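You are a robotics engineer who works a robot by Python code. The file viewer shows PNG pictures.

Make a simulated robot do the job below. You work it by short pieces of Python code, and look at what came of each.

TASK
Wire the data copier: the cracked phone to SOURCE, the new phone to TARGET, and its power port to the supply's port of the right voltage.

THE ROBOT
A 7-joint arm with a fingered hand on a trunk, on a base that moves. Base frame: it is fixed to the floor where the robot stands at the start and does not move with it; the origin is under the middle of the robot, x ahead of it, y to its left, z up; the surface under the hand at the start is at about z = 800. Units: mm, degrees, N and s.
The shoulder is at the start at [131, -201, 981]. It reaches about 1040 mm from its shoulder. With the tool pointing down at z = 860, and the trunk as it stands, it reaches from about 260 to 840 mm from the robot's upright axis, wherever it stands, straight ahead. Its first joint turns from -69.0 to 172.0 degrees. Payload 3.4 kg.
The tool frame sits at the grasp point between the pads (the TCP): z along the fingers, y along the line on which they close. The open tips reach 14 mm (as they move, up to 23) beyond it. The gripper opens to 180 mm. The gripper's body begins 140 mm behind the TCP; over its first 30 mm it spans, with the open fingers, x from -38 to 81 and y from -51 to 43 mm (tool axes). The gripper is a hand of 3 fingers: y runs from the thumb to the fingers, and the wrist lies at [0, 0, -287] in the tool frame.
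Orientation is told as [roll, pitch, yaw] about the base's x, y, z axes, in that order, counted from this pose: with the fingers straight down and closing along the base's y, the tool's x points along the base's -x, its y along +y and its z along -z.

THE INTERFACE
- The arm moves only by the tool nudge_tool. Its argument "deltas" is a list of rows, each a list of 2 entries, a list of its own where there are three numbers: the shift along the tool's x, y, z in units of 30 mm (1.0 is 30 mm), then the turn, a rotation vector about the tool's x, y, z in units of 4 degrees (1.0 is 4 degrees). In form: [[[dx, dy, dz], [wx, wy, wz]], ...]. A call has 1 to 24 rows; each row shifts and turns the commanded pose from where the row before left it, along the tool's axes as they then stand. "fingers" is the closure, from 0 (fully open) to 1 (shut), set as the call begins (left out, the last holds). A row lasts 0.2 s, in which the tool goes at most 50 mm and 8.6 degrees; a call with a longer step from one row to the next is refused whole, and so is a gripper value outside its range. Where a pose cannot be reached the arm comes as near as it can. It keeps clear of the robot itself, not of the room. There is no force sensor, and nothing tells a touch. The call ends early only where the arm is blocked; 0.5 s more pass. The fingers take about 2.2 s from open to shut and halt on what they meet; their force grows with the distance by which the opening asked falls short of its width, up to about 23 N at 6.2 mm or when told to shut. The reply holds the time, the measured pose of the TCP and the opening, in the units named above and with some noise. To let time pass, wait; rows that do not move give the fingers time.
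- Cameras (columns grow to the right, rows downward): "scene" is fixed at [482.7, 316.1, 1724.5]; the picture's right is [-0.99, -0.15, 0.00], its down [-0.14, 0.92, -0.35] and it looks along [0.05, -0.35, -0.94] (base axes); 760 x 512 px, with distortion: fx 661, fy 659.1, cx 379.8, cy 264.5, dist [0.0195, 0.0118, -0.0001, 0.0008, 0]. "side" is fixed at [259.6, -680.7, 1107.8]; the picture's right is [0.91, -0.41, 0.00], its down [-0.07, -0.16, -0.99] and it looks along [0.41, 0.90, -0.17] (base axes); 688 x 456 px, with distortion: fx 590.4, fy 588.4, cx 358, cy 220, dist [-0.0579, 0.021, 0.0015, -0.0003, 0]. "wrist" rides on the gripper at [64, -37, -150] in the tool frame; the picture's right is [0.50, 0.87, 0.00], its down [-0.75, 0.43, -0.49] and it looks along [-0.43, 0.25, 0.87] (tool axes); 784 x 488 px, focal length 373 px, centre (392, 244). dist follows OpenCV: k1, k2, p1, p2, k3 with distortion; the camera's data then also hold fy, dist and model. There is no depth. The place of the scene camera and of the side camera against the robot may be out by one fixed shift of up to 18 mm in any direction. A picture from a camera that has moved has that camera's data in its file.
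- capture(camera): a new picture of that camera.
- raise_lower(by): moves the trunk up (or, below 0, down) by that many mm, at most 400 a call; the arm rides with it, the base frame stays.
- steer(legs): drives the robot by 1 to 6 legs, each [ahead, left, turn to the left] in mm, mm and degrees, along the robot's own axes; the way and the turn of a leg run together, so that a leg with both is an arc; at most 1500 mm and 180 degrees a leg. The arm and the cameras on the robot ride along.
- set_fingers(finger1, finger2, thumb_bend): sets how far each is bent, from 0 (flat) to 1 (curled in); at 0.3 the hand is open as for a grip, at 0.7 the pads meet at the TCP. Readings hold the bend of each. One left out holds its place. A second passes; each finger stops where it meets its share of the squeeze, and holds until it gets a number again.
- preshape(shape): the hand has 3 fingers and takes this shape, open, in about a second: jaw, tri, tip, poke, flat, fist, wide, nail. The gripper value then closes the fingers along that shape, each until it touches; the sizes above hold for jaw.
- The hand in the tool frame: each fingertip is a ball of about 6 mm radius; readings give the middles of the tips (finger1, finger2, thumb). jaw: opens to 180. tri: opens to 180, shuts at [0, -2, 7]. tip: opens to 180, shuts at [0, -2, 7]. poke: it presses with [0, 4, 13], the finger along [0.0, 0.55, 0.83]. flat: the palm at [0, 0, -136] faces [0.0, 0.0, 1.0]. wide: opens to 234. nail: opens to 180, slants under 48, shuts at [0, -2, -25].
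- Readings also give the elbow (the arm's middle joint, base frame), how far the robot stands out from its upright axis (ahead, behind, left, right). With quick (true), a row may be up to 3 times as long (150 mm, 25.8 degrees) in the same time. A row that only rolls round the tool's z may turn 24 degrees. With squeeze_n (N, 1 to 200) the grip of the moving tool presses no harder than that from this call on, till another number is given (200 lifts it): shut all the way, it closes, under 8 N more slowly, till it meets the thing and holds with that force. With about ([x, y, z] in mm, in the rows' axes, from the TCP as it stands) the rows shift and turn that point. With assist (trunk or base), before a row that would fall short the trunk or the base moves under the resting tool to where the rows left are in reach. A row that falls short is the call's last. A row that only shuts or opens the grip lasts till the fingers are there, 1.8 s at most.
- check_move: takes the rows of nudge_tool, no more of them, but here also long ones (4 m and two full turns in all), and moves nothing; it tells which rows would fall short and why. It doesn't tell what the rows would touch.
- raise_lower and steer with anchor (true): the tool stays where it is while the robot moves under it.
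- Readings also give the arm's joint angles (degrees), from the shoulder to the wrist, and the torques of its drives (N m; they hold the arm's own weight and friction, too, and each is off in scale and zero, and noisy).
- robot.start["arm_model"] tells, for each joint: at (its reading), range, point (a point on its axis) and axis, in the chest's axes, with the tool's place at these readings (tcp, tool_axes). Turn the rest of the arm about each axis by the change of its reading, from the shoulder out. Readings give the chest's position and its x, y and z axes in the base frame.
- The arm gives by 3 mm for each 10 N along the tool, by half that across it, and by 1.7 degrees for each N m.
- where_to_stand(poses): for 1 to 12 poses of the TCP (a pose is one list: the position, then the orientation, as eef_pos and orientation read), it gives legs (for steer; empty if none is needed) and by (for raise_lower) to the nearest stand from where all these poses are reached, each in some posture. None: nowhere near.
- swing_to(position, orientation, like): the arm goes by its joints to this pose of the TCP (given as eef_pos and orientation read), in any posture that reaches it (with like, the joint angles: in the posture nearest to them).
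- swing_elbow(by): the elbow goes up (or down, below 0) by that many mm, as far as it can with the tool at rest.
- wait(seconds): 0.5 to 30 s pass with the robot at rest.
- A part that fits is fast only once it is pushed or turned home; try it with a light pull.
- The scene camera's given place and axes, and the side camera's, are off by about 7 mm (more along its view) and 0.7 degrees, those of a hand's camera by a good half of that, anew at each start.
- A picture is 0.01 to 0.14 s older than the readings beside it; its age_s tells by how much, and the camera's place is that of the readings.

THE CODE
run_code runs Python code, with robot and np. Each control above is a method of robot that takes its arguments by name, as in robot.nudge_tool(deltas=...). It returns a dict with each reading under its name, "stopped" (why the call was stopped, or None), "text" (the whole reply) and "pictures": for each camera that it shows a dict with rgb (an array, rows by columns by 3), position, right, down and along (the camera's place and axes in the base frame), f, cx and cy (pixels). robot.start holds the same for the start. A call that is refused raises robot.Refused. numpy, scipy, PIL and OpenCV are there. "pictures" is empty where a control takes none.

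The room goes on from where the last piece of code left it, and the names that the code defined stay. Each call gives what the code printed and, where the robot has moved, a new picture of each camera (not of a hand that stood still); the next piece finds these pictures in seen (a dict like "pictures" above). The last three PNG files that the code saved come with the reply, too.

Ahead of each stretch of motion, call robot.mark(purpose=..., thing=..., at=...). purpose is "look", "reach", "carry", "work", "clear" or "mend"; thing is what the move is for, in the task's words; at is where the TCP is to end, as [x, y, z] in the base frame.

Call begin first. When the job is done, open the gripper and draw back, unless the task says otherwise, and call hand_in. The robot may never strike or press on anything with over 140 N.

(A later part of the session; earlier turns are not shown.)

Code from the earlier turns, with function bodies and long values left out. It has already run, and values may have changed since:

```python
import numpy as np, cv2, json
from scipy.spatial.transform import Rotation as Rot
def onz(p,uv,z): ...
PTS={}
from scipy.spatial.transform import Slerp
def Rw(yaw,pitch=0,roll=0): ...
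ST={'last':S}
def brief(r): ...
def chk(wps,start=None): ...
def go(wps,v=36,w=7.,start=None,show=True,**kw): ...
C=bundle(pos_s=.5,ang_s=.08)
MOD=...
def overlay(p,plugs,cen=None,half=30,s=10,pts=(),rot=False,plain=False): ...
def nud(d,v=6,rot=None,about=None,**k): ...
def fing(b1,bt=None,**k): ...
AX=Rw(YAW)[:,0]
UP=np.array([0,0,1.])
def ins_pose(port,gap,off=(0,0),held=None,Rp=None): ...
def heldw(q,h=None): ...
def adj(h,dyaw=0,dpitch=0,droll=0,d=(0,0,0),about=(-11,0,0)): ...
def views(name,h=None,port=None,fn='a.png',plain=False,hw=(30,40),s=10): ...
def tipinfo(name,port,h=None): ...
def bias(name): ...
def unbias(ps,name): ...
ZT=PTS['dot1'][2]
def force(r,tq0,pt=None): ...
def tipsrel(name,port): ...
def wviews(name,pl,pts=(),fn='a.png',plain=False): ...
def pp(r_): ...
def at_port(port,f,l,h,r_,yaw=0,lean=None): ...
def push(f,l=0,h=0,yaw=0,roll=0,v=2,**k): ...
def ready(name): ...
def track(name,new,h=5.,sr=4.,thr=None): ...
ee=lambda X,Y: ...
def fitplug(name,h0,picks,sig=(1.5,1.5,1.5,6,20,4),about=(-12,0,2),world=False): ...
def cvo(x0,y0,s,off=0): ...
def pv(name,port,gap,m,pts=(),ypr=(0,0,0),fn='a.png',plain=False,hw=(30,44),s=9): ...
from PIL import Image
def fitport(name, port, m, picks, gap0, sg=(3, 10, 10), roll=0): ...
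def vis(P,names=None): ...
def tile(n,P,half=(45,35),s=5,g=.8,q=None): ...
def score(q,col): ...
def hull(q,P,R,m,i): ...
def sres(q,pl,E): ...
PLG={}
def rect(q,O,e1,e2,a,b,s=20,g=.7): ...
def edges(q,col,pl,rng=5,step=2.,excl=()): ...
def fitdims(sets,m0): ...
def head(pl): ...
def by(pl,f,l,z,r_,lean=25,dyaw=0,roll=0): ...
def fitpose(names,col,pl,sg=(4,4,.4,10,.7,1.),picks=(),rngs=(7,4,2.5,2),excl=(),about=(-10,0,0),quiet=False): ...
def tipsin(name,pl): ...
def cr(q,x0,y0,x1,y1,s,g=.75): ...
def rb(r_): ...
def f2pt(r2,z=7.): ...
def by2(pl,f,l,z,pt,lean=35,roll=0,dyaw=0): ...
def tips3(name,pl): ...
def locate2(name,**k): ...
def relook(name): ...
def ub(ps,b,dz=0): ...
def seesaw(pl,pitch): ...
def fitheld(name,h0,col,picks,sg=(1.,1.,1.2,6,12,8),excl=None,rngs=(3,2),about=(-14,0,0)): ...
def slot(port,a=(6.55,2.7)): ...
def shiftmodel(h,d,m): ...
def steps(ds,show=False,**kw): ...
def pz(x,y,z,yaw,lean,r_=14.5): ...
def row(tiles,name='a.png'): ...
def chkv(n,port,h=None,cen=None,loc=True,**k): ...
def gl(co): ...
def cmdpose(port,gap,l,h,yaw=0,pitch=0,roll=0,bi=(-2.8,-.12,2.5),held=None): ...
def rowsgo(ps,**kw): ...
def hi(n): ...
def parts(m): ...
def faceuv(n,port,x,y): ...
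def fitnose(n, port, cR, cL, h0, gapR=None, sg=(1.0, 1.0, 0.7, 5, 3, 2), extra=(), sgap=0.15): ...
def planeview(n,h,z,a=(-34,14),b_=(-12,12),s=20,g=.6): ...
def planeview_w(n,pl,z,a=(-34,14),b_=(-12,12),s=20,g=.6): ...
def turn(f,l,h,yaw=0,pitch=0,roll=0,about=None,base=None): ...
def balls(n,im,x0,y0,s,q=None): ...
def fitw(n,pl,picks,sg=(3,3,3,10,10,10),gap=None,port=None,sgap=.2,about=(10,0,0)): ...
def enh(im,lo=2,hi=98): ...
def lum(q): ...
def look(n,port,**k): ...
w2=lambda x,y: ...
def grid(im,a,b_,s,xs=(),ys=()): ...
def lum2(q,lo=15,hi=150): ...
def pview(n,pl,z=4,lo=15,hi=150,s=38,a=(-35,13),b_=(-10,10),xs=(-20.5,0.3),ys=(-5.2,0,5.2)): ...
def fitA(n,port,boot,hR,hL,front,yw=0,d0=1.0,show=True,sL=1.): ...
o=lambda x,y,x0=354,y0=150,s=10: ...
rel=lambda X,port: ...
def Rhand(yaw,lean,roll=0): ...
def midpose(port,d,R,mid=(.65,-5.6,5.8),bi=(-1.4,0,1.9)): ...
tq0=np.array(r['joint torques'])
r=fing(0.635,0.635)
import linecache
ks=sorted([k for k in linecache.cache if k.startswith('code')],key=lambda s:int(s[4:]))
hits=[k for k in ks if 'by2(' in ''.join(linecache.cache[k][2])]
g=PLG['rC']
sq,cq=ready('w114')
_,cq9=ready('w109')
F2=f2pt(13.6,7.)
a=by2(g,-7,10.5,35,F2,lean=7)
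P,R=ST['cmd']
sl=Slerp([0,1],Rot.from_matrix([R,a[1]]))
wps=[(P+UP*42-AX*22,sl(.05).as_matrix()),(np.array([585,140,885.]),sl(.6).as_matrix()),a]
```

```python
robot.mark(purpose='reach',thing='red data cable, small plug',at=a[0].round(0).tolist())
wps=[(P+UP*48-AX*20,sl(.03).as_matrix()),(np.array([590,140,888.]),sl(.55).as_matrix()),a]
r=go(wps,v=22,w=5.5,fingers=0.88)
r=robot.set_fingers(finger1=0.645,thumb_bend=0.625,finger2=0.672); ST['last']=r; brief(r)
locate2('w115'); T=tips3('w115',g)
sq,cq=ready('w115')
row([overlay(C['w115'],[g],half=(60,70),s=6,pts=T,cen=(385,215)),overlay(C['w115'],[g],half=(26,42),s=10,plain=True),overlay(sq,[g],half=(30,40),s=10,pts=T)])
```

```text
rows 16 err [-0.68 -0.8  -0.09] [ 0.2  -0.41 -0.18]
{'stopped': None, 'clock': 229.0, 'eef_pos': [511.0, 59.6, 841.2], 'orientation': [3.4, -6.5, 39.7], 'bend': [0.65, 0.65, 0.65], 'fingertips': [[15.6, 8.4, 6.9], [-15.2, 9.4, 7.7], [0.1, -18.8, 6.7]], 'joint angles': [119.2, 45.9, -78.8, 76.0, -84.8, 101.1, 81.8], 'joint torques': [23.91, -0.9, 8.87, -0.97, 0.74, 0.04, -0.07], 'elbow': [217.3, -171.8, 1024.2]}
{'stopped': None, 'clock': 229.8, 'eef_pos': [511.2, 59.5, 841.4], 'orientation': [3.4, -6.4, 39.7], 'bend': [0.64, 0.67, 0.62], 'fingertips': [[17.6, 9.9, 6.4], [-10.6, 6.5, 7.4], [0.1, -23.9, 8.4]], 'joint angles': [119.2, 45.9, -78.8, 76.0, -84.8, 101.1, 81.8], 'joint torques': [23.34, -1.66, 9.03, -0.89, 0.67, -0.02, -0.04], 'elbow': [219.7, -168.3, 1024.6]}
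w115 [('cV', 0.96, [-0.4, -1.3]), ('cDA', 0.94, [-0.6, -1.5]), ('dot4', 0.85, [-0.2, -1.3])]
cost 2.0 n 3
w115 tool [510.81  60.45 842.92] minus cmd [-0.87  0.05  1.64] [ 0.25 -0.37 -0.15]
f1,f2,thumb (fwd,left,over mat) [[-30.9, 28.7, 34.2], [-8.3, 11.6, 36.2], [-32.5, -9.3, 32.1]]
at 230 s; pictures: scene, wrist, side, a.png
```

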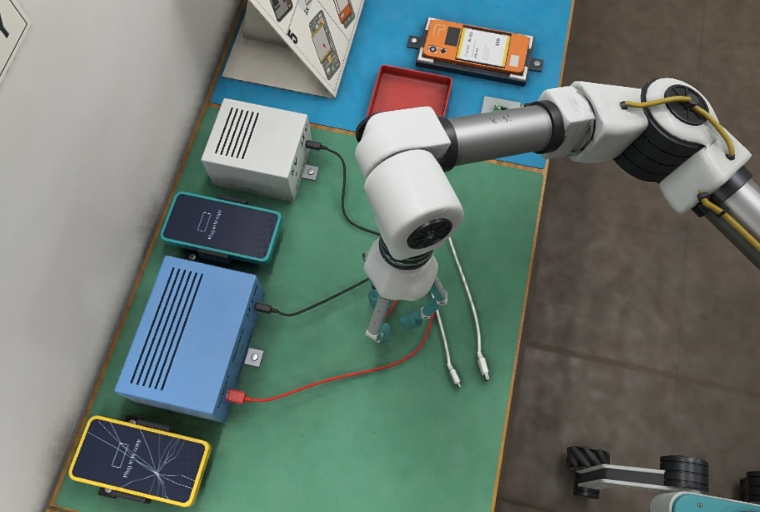

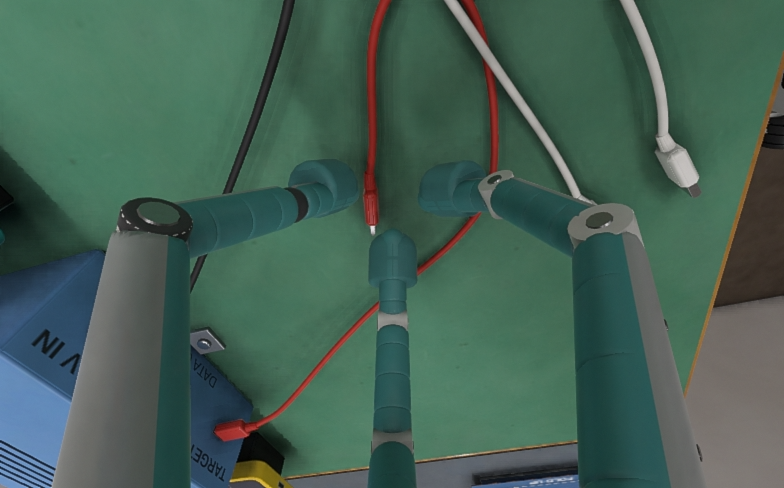

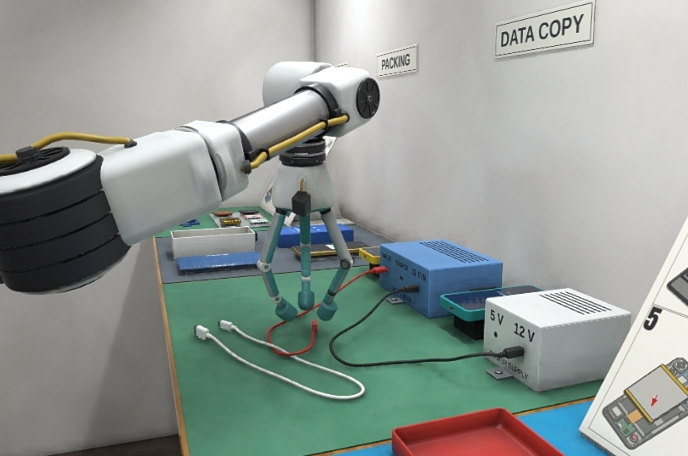

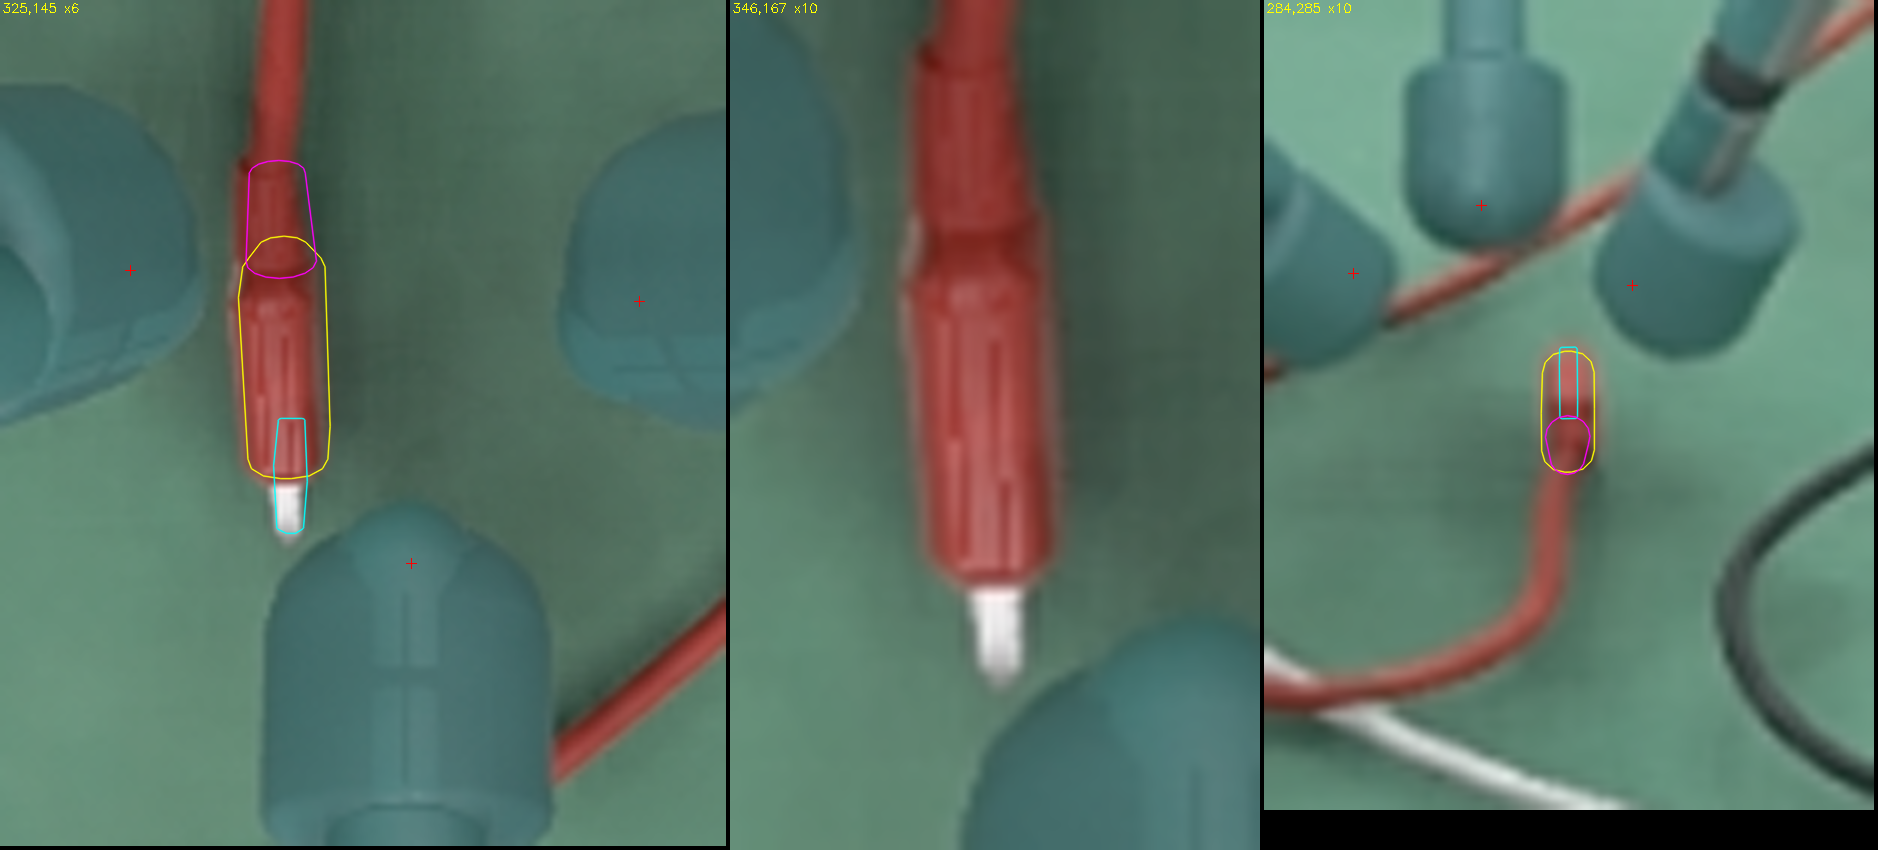

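```python
gE=fitpose(['w115'],'r',g,sg=(3,3,.3,4,.7,2))
b=bias('w115'); print(b[0]); F2=np.array(ST['last']['fingertips'][1])*.5+.5*f2pt(13.6,7.2)
wps=[ub(by2(gE,f_,l_,h_,F2,lean=7),b,dz) for f_,l_,h_,dz in [(-7,12,21,0),(-7,12,12.4,0),(-7,8.3,12.2,.3),(-7,3,14.0,.8),(-7,-3,14.8,.9),(-7,-8.5,14.8,.7)]]
robot.mark(purpose='work',thing='red data cable, small plug: roll it flat',at=wps[-1][0].round(0).tolist())
r=go(wps,v=4.,show=False)
locate2('w116'); B=Rw(head(gE))
g4=(np.r_[(gE[0]+B@[0,-8.8,0])[:2],ZT+3.7],Rw(head(gE),0,0),MOD['C'])
T=tips3('w116',g4)
sq,cq=ready('w116')
row([overlay(C['w116'],[g4],half=(50,50),s=8,pts=T,cen=(394,210)),overlay(C['w116'],[g4],half=(26,42),s=10,plain=True),overlay(sq,[g4],half=(24,30),s=12,pts=T)])
```

```text
dx [ 0.04 -0.65 -0.03 -0.11  0.02 -0.68] P [529.48  76.7  806.51] ypr [69.94  0.34 89.52] n [33] rms [0.24] picks [] sd [0.63 0.14 0.3  1.07 0.7  2.14]
[ 0.87 -0.05 -1.64]
rows 14 err [-2.05  0.67  0.78] [ 0.15 -0.11 -0.1 ]
w116 [('cCO', 0.93, [-0.2, 0.2]), ('cDA', 0.92, [0.4, -0.6])]
cost 3.1 n 2
w116 tool [528.89  55.15 821.81] minus cmd [-2.45  1.02  1.29] [ 0.16 -0.08 -0.11]
f1,f2,thumb (fwd,left,over mat) [[-29.9, 19.4, 13.3], [-7.2, 2.3, 14.9], [-31.4, -18.7, 11.0]]
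at 233 s; pictures: scene, wrist, side, a.png
```

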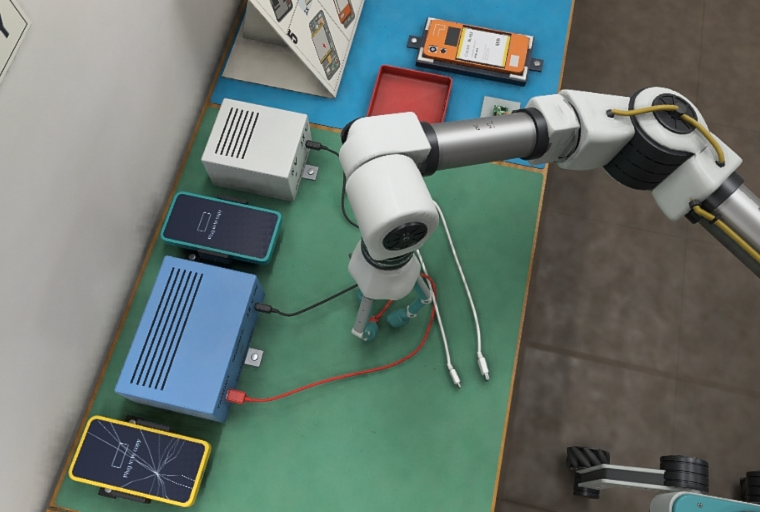

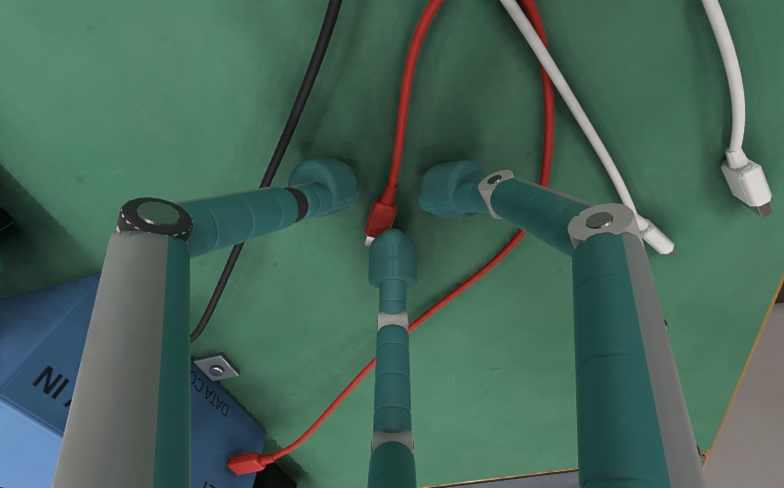

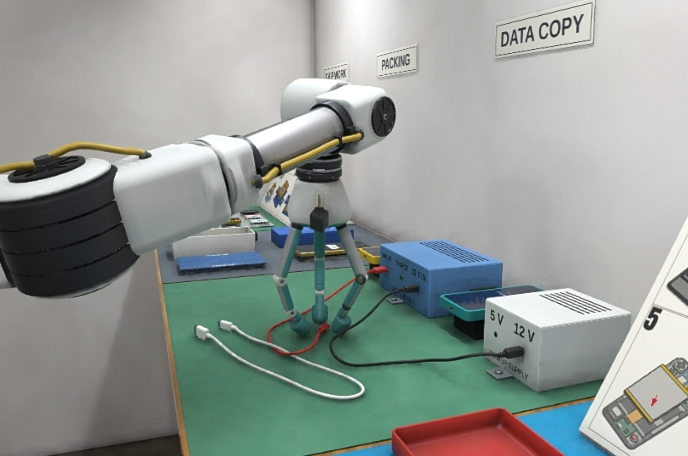

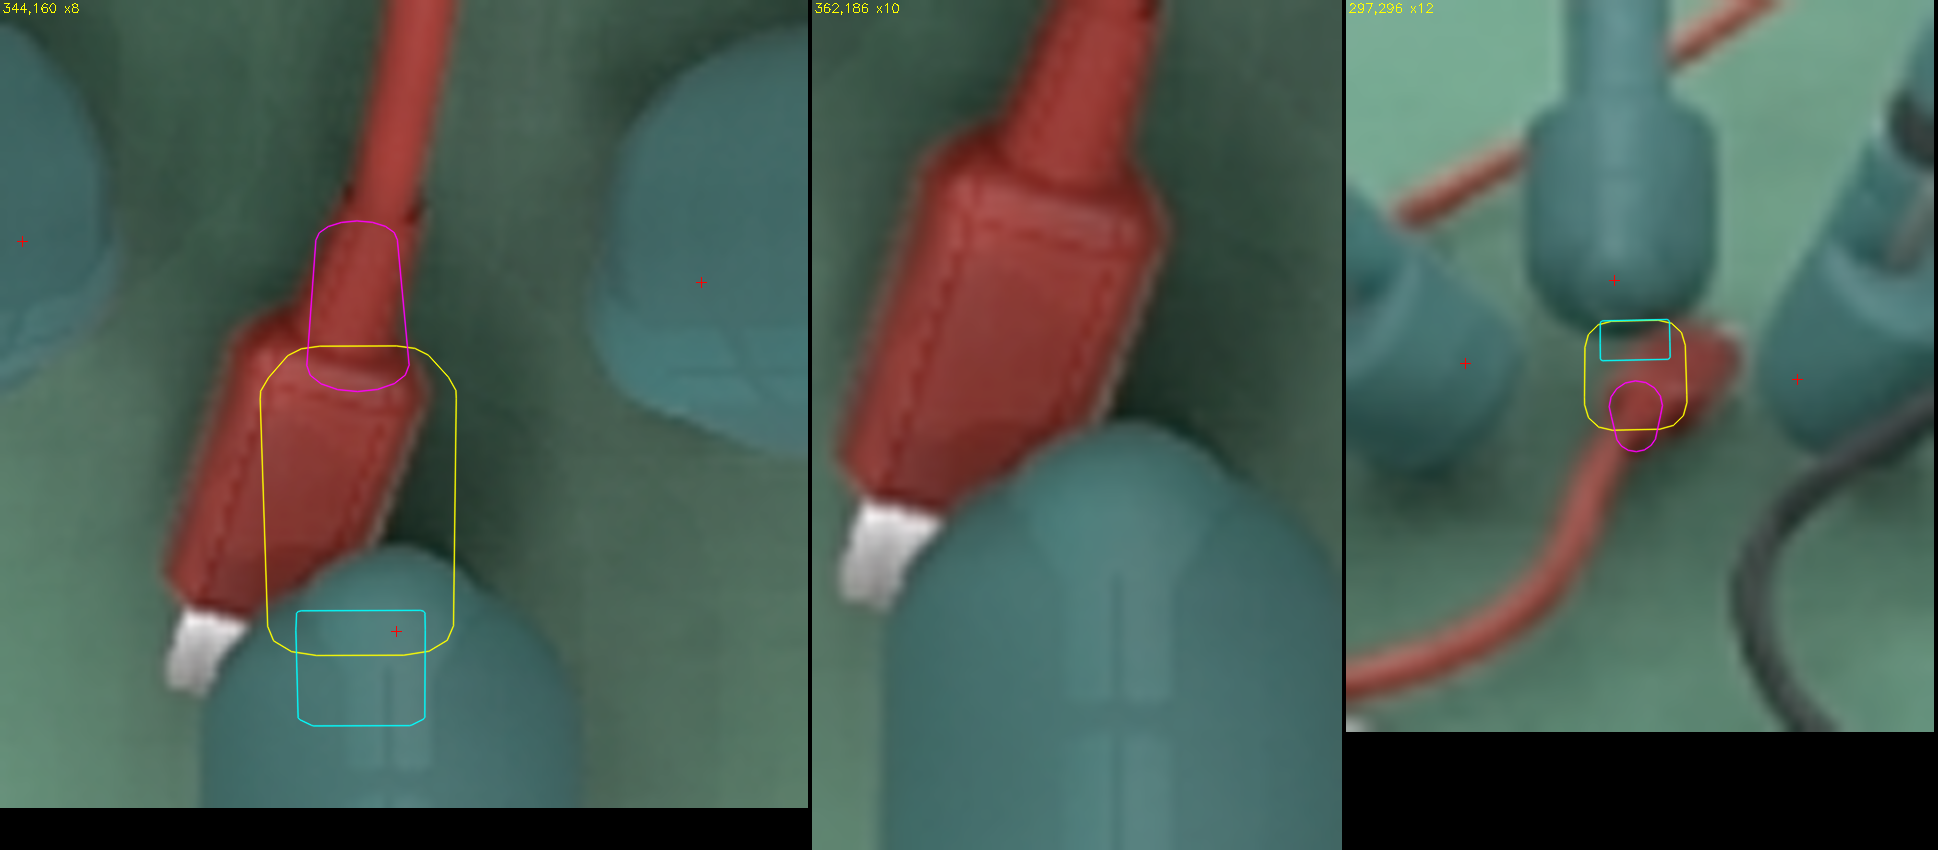

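```python
mC=MOD['C']
w=cvo(362,186,10,812)
best=[]
ims=[]
for rl in (-25,-45):
    g0=(np.r_[(gE[0]+B@[0,-13.5,0])[:2],ZT+5.6],Rw(head(gE)-17,0,rl),mC)
    g5=fitpose(['w116'],'r',g0,sg=(3,3,.8,6,2,12),excl=[np.array([393,253,27])],picks=[('w116',(-29.,0,0),w(1103,0),1.5)])
    ims+=[overlay(C['w116'],[g5],half=(26,38),s=10),overlay(sq,[g5],half=(16,20),s=13)]
    best.append(g5)
row(ims)
```

```text
dx [-2.95 -2.91 -0.14  1.59  0.52  5.05] P [542.48  68.13 806.37] ypr [ 54.53   0.52 -19.95] n [30] rms [0.34] picks [ 0.2 -1.2] sd [0.67 0.17 0.81 0.98 2.01 8.82]
dx [-3.12 -2.91 -0.13  1.96  0.39 13.02] P [542.32  68.03 806.4 ] ypr [ 54.9    0.39 -31.98] n [28] rms [0.57] picks [ 0.1 -1.4] sd [0.67 0.18 0.8  1.33 1.98 7.14]
at 233 s; pictures: a.png
```

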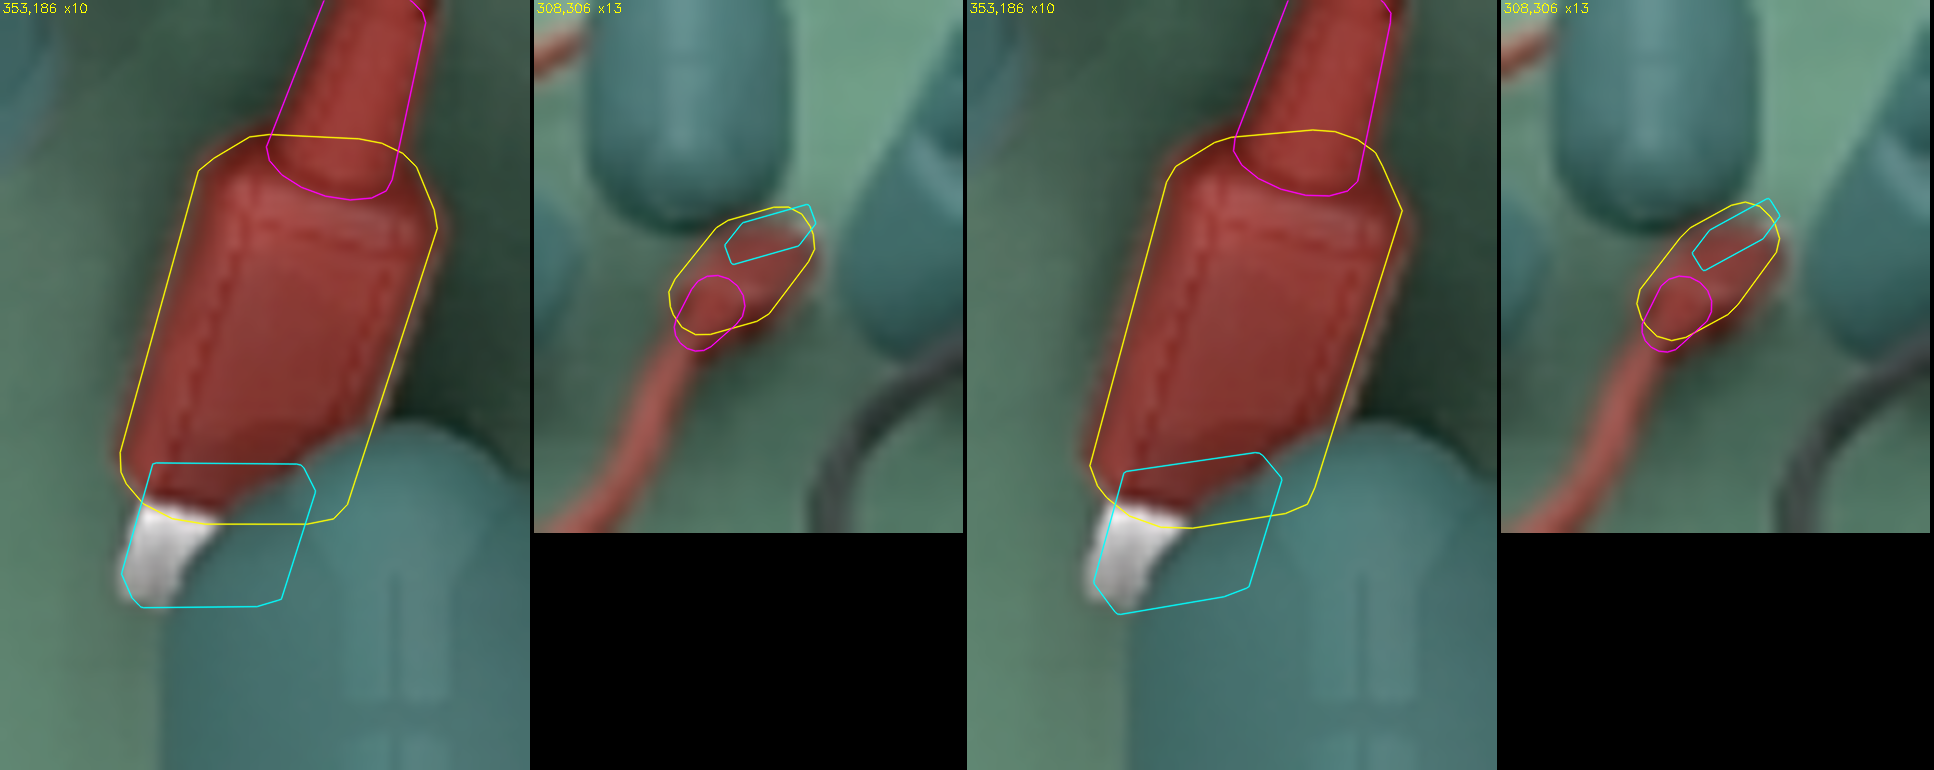

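```python
g0=(np.r_[best[0][0][:2],ZT+3.7],Rw(54.5,0,0),mC)
g5=fitpose(['w116'],'r',g0,sg=(3,3,.25,6,.7,4),excl=[np.array([393,253,27])],picks=[('w116',(-29.,0,0),w(1103,0),1.5)])
T=tips3('w116',g5)
row([overlay(C['w116'],[g5],half=(26,42),s=10),overlay(sq,[g5],half=(16,20),s=16),overlay(cq,[g5],half=(20,20),s=16)])
Image.fromarray(planeview_w('w116',g5,3.7,a=(-34,12),b_=(-10,10),s=30)).save('b.png')
```

```text
dx [ 1.18  0.24 -0.   -0.03  0.04 -0.58] P [542.98  69.22 804.69] ypr [54.47  0.04 -0.58] n [30] rms [0.34] picks [ 0.1 -0.9] sd [0.46 0.13 0.25 0.79 0.7  3.92]
f1,f2,thumb (fwd,left,over mat) [[-33.4, 17.5, 13.3], [-7.0, 7.2, 14.9], [-24.7, -19.5, 11.0]]
at 233 s; pictures: a.png, b.png
```

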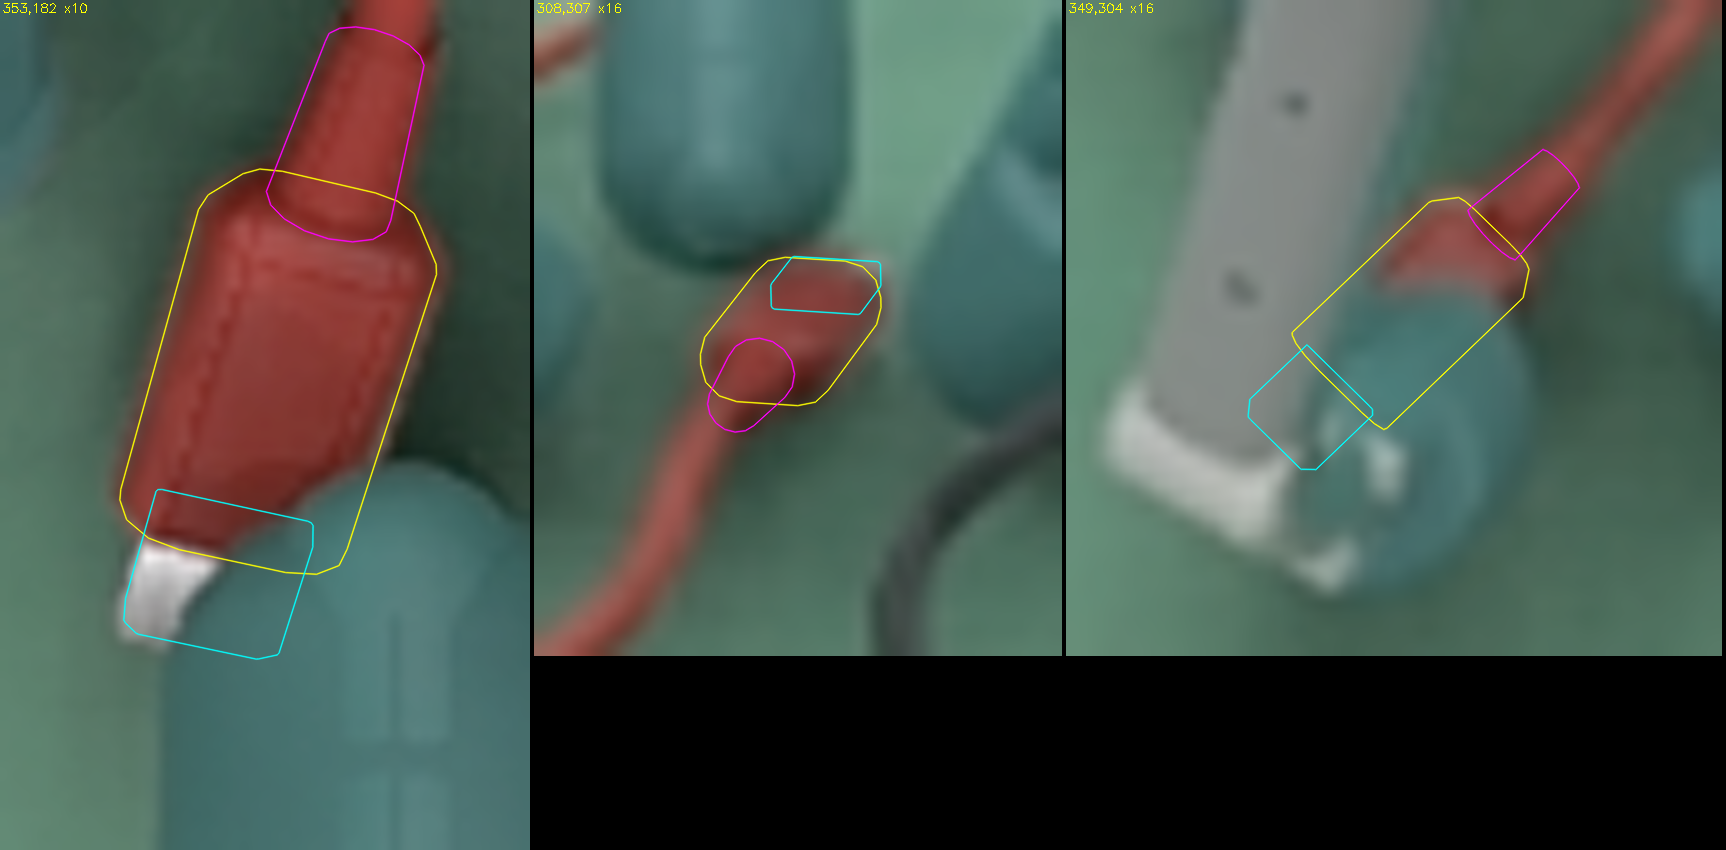

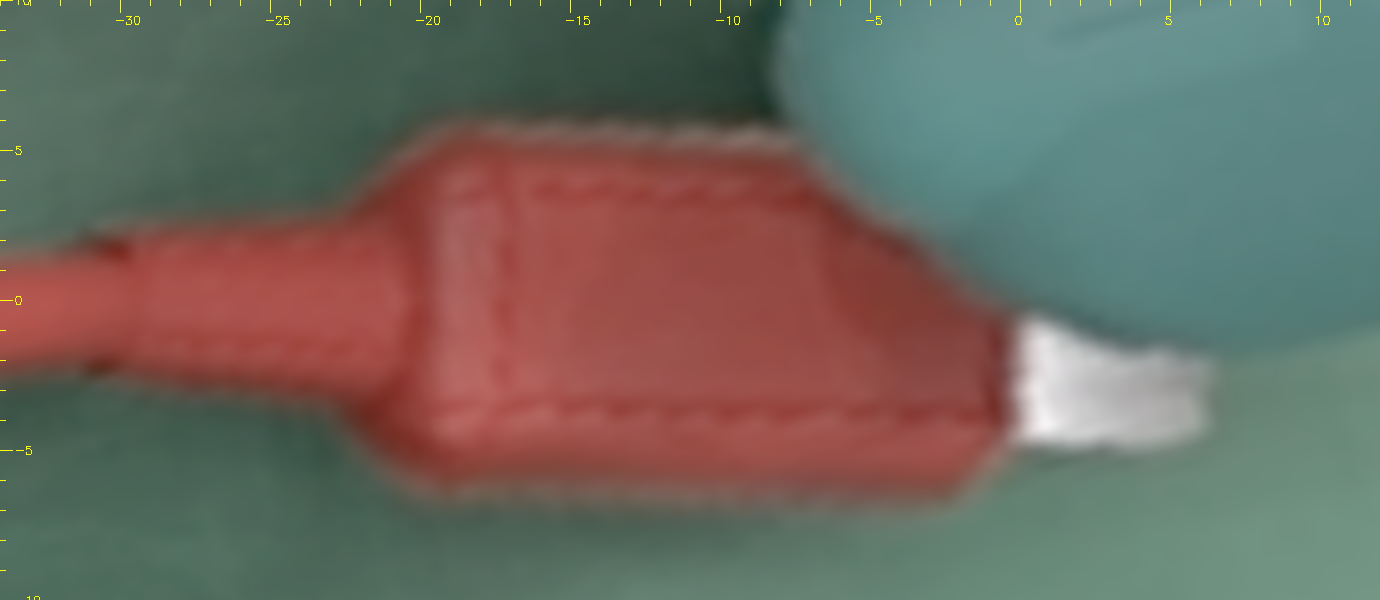

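```python
g=(g5[0]-Rw(head(g5))[:,1]*.3,Rw(54.0),mC); B=Rw(head(g))
print('black cable',[((onz(C['w116'],uv,ZT+2)-g[0])@B).round(0).tolist() for uv in [(300,110),(275,165),(238,250)]])
robot.mark(purpose='work',thing='red data cable, small plug: tip its rear up for the grip',at=by2(g,6.5,0,9.5,F2,lean=3)[0].round(0).tolist())
r=robot.set_fingers(finger1=0.648,thumb_bend=0.648,finger2=0.662); ST['last']=r; print(r['fingertips'])
F2=.5*np.array(r['fingertips'][1])+.5*f2pt(16,7.2)
bi=np.array([2.5,.1,-1.3])
a=by2(g,6.3,0,14.6,F2,lean=3,roll=-3); a=(a[0]+bi,a[1])
r=go([a],v=4,w=3.5,show=False); tq0=np.array(r['joint torques'])
locate2('w117'); T=tips3('w117',g)
sq,cq=ready('w117')
row([overlay(C['w117'],[g],half=(50,50),s=8,pts=T,cen=(394,210)),overlay(C['w117'],[g],half=(26,42),s=10,plain=True),overlay(sq,[g],half=(24,30),s=12,pts=T)])
```

```text
black cable [[-51.0, -45.0, -2.0], [-23.0, -53.0, -2.0], [32.0, -68.0, -2.0]]
[[17.6, 9.9, 6.4], [-13.4, 6.9, 6.6], [0.1, -19.5, 7.5]]
rows 7 err [-1.15  0.19  0.45] [ 0.41  0.07 -0.19]
w117 [('psrc', 0.98, [-2.8, -0.4]), ('dot1', 0.95, [0.2, 0.3]), ('dot2', 0.89, [0.2, 0.1]), ('cER', 0.97, [-0.7, -0.7]), ('cCO', 0.92, [-1.5, 0.3]), ('cDA', 0.94, [-0.9, -0.5])]
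cost 30.9 n 6
w117 tool [537.58  61.8  821.8 ] minus cmd [-1.96 -0.    1.45] [ 0.26 -0.06  0.14]
f1,f2,thumb (fwd,left,over mat) [[-19.1, 17.3, 13.0], [6.2, -0.7, 15.1], [-18.5, -16.9, 13.6]]
at 236 s; pictures: scene, wrist, side, a.png
```

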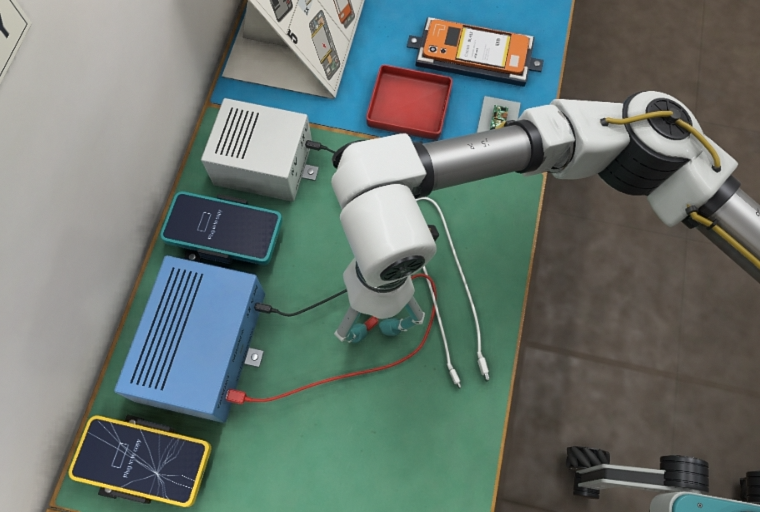

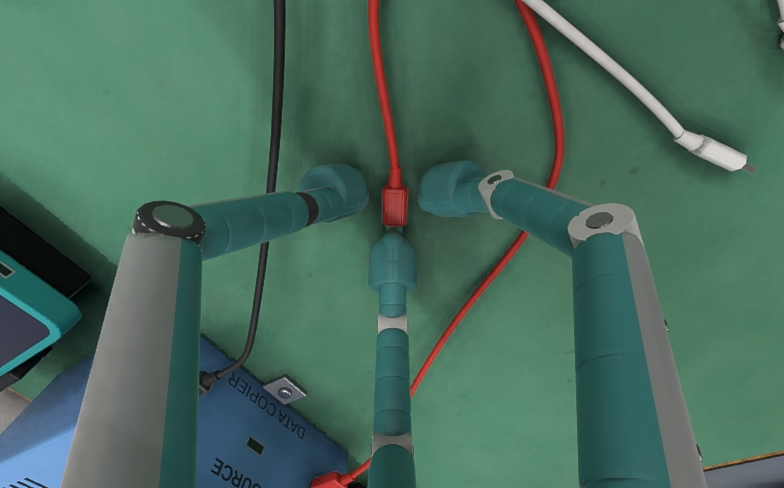

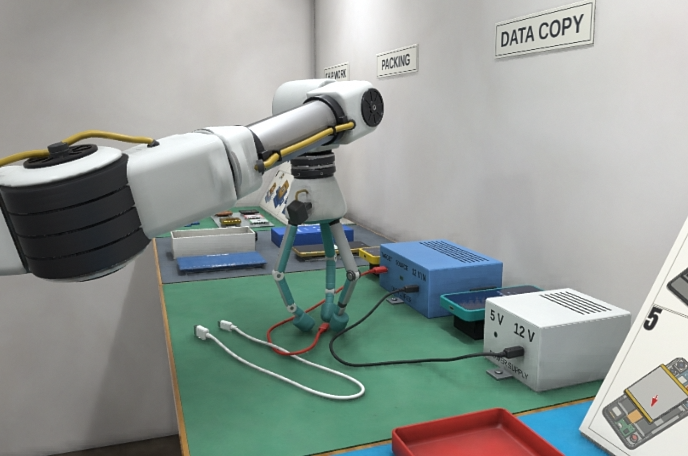

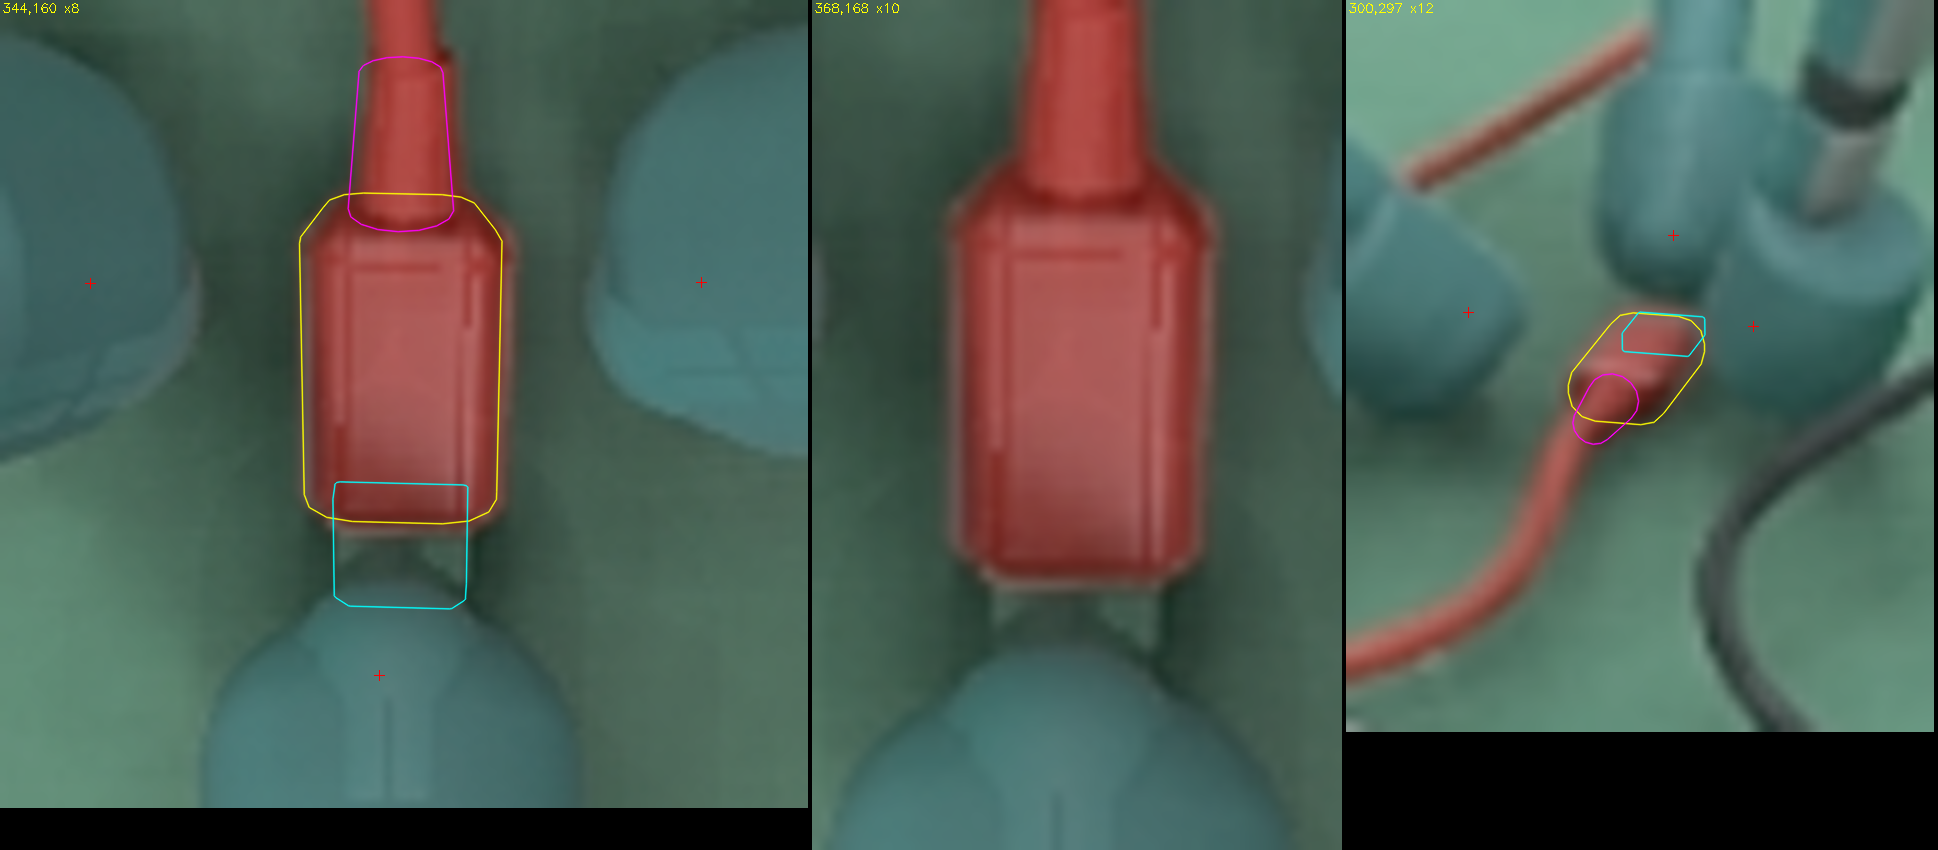

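```python
g=fitpose(['w117'],'r',g,sg=(3,3,.2,6,.5,1),excl=[np.array([393,256,24])])
B=Rw(head(g)); T=tips3('w117',g)
r=nud(B@[.6,.9,-5.7],v=2.2,show=False); print(force(r,tq0),r['fingertips'])
locate2('w118'); q=C['w118']; sq,cq=ready('w118')
g1=fitpose([q],'r',seesaw(g,14),sg=(2,2,.4,6,5,2),excl=[np.array([393,256,24])],rngs=(5,3,2))
T=tips3('w118',g1); print(((T-g1[0])@g1[1]).round(1))
row([overlay(q,[g1],half=(50,50),s=8,pts=T,cen=(394,210)),overlay(q,[g1],half=(26,42),s=10,plain=True),overlay(sq,[g1],half=(24,30),s=12,pts=T)])
```

```text
dx [ 0.01  0.43 -0.    0.07 -0.   -0.01] P [542.87  69.32 804.69] ypr [54.07 -0.   -0.01] n [40] rms [0.2] picks [] sd [0.39 0.1  0.2  0.69 0.5  1.  ]
f1,f2,thumb (fwd,left,over mat) [[-19.1, 16.9, 13.0], [6.2, -1.1, 15.1], [-18.6, -17.4, 13.6]]
rows 5 err [-1.87  0.78  1.25] [ 0.41  0.07 -0.19]
[-0.36 -0.15 -1.14] [[17.6, 9.9, 6.4], [-13.6, 8.2, 7.3], [0.1, -19.5, 7.5]]
w118 [('psrc', 0.97, [-2.0, -1.3]), ('dot1', 0.94, [0.0, -0.3]), ('dot2', 0.89, [-0.0, -0.4]), ('cER', 0.97, [-0.0, -1.6]), ('cCO', 0.94, [-0.7, -0.6]), ('cDA', 0.93, [0.1, -1.4])]
cost 30.9 n 6
w118 tool [537.03  63.86 816.45] minus cmd [-2.14  1.04  1.8 ] [ 0.35 -0.08 -0.02]
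dx [-0.93 -0.01 -0.02  0.08 -1.1  -0.19] P [542.88  69.32 804.74] ypr [54.1  12.9  -0.19] n [39] rms [0.32] picks [] sd [0.37 0.11 0.4  0.78 2.84 1.75]
f1,f2,thumb (fwd,left,over mat) [[-17.7, 18.6, 7.6], [8.4, 1.5, 9.1], [-17.3, -15.7, 8.2]]
[[-18.1  18.6  -0.1]
 [  7.    1.5   7.1]
 [-17.8 -15.7   0.5]]
at 237 s; pictures: scene, wrist, side, a.png
```

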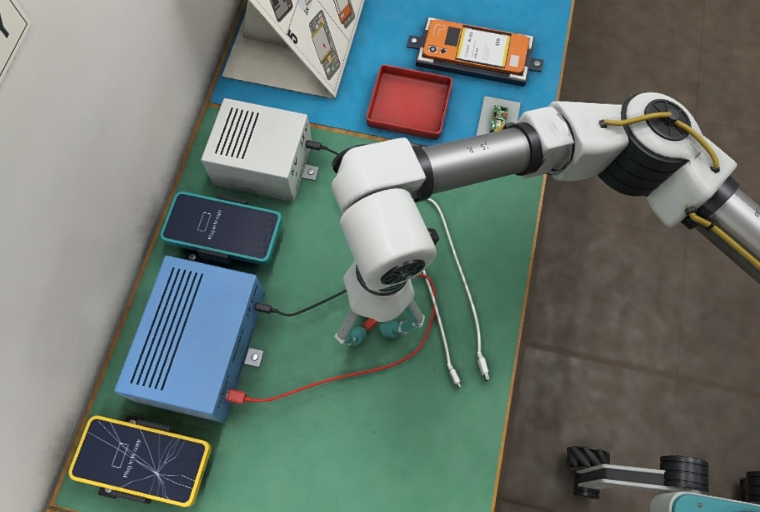

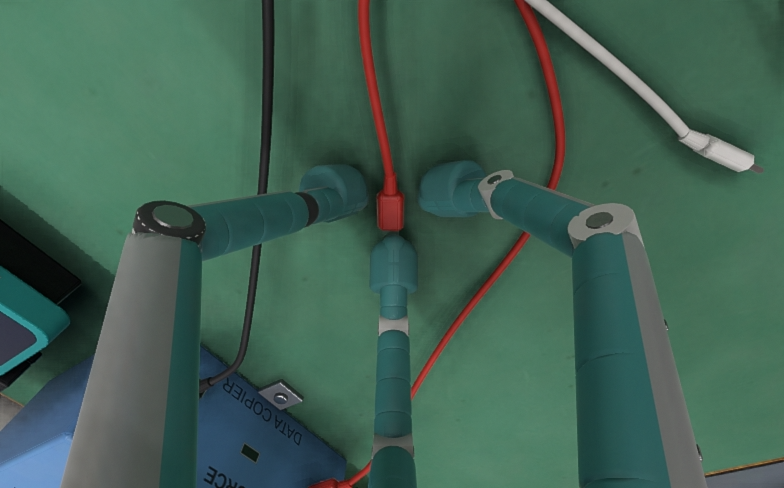

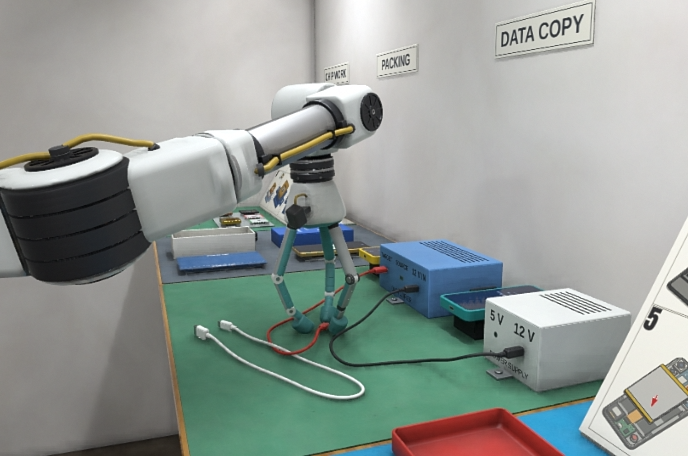

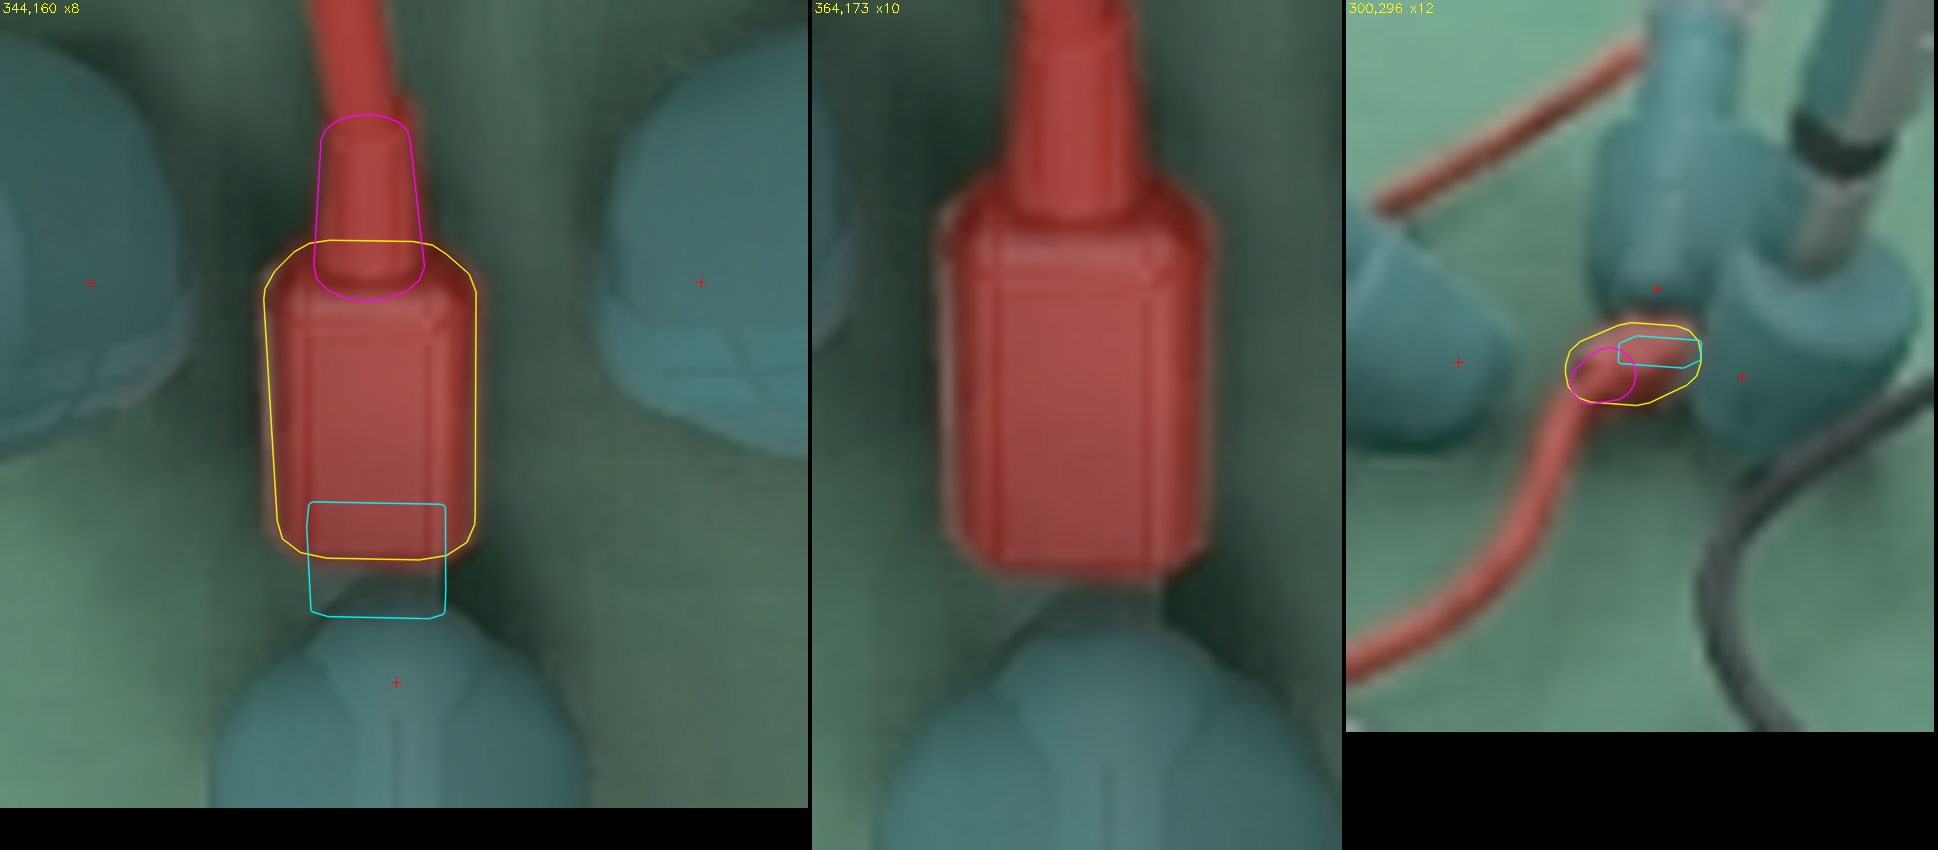

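```python
r=nud(B@[-3.4,-.5,-.45],v=2.,show=False); print(force(r,tq0),r['fingertips'])
locate2('w119'); q=C['w119']; sq,cq=ready('w119')
g1=fitpose([q],'r',seesaw(g,15),sg=(2,2,.3,6,5,2),excl=[np.array([393,256,24])],rngs=(5,3,2))
T=tips3('w119',g1); print(((T-g1[0])@g1[1]).round(1))
row([overlay(q,[g1],half=(50,50),s=8,pts=T,cen=(394,210)),overlay(q,[g1],half=(26,42),s=10,plain=True),overlay(sq,[g1],half=(24,30),s=12,pts=T)])
```

```text
rows 3 err [-1.68  1.23  2.  ] [ 0.41  0.07 -0.19]
[-0.66 -1.48 -1.86] [[15.9, 10.0, 7.6], [-15.0, 8.6, 7.7], [0.1, -19.5, 7.5]]
w119 [('psrc', 0.98, [-2.5, 0.1]), ('dot1', 0.95, [-0.0, 0.4]), ('cER', 0.97, [-0.5, -0.1]), ('cCO', 0.94, [-1.1, 0.9]), ('cDA', 0.93, [-0.5, 0.1])]
cost 30.1 n 5
w119 tool [535.43  60.45 816.43] minus cmd [-2.15  0.68  2.23] [0.31 0.01 0.02]
dx [-0.33 -0.71 -0.03 -0.13 -0.1  -0.16] P [543.83  69.39 804.55] ypr [53.9  14.9  -0.17] n [24] rms [0.69] picks [] sd [1.01 0.67 0.3  5.61 4.89 2.01]
f1,f2,thumb (fwd,left,over mat) [[-20.5, 17.7, 6.5], [5.5, 1.2, 8.7], [-21.5, -15.7, 8.2]]
[[-20.6  17.7  -2.3]
 [  4.    1.2   6.4]
 [-22.  -15.7  -1.1]]
at 238 s; pictures: scene, wrist, side, a.png
```

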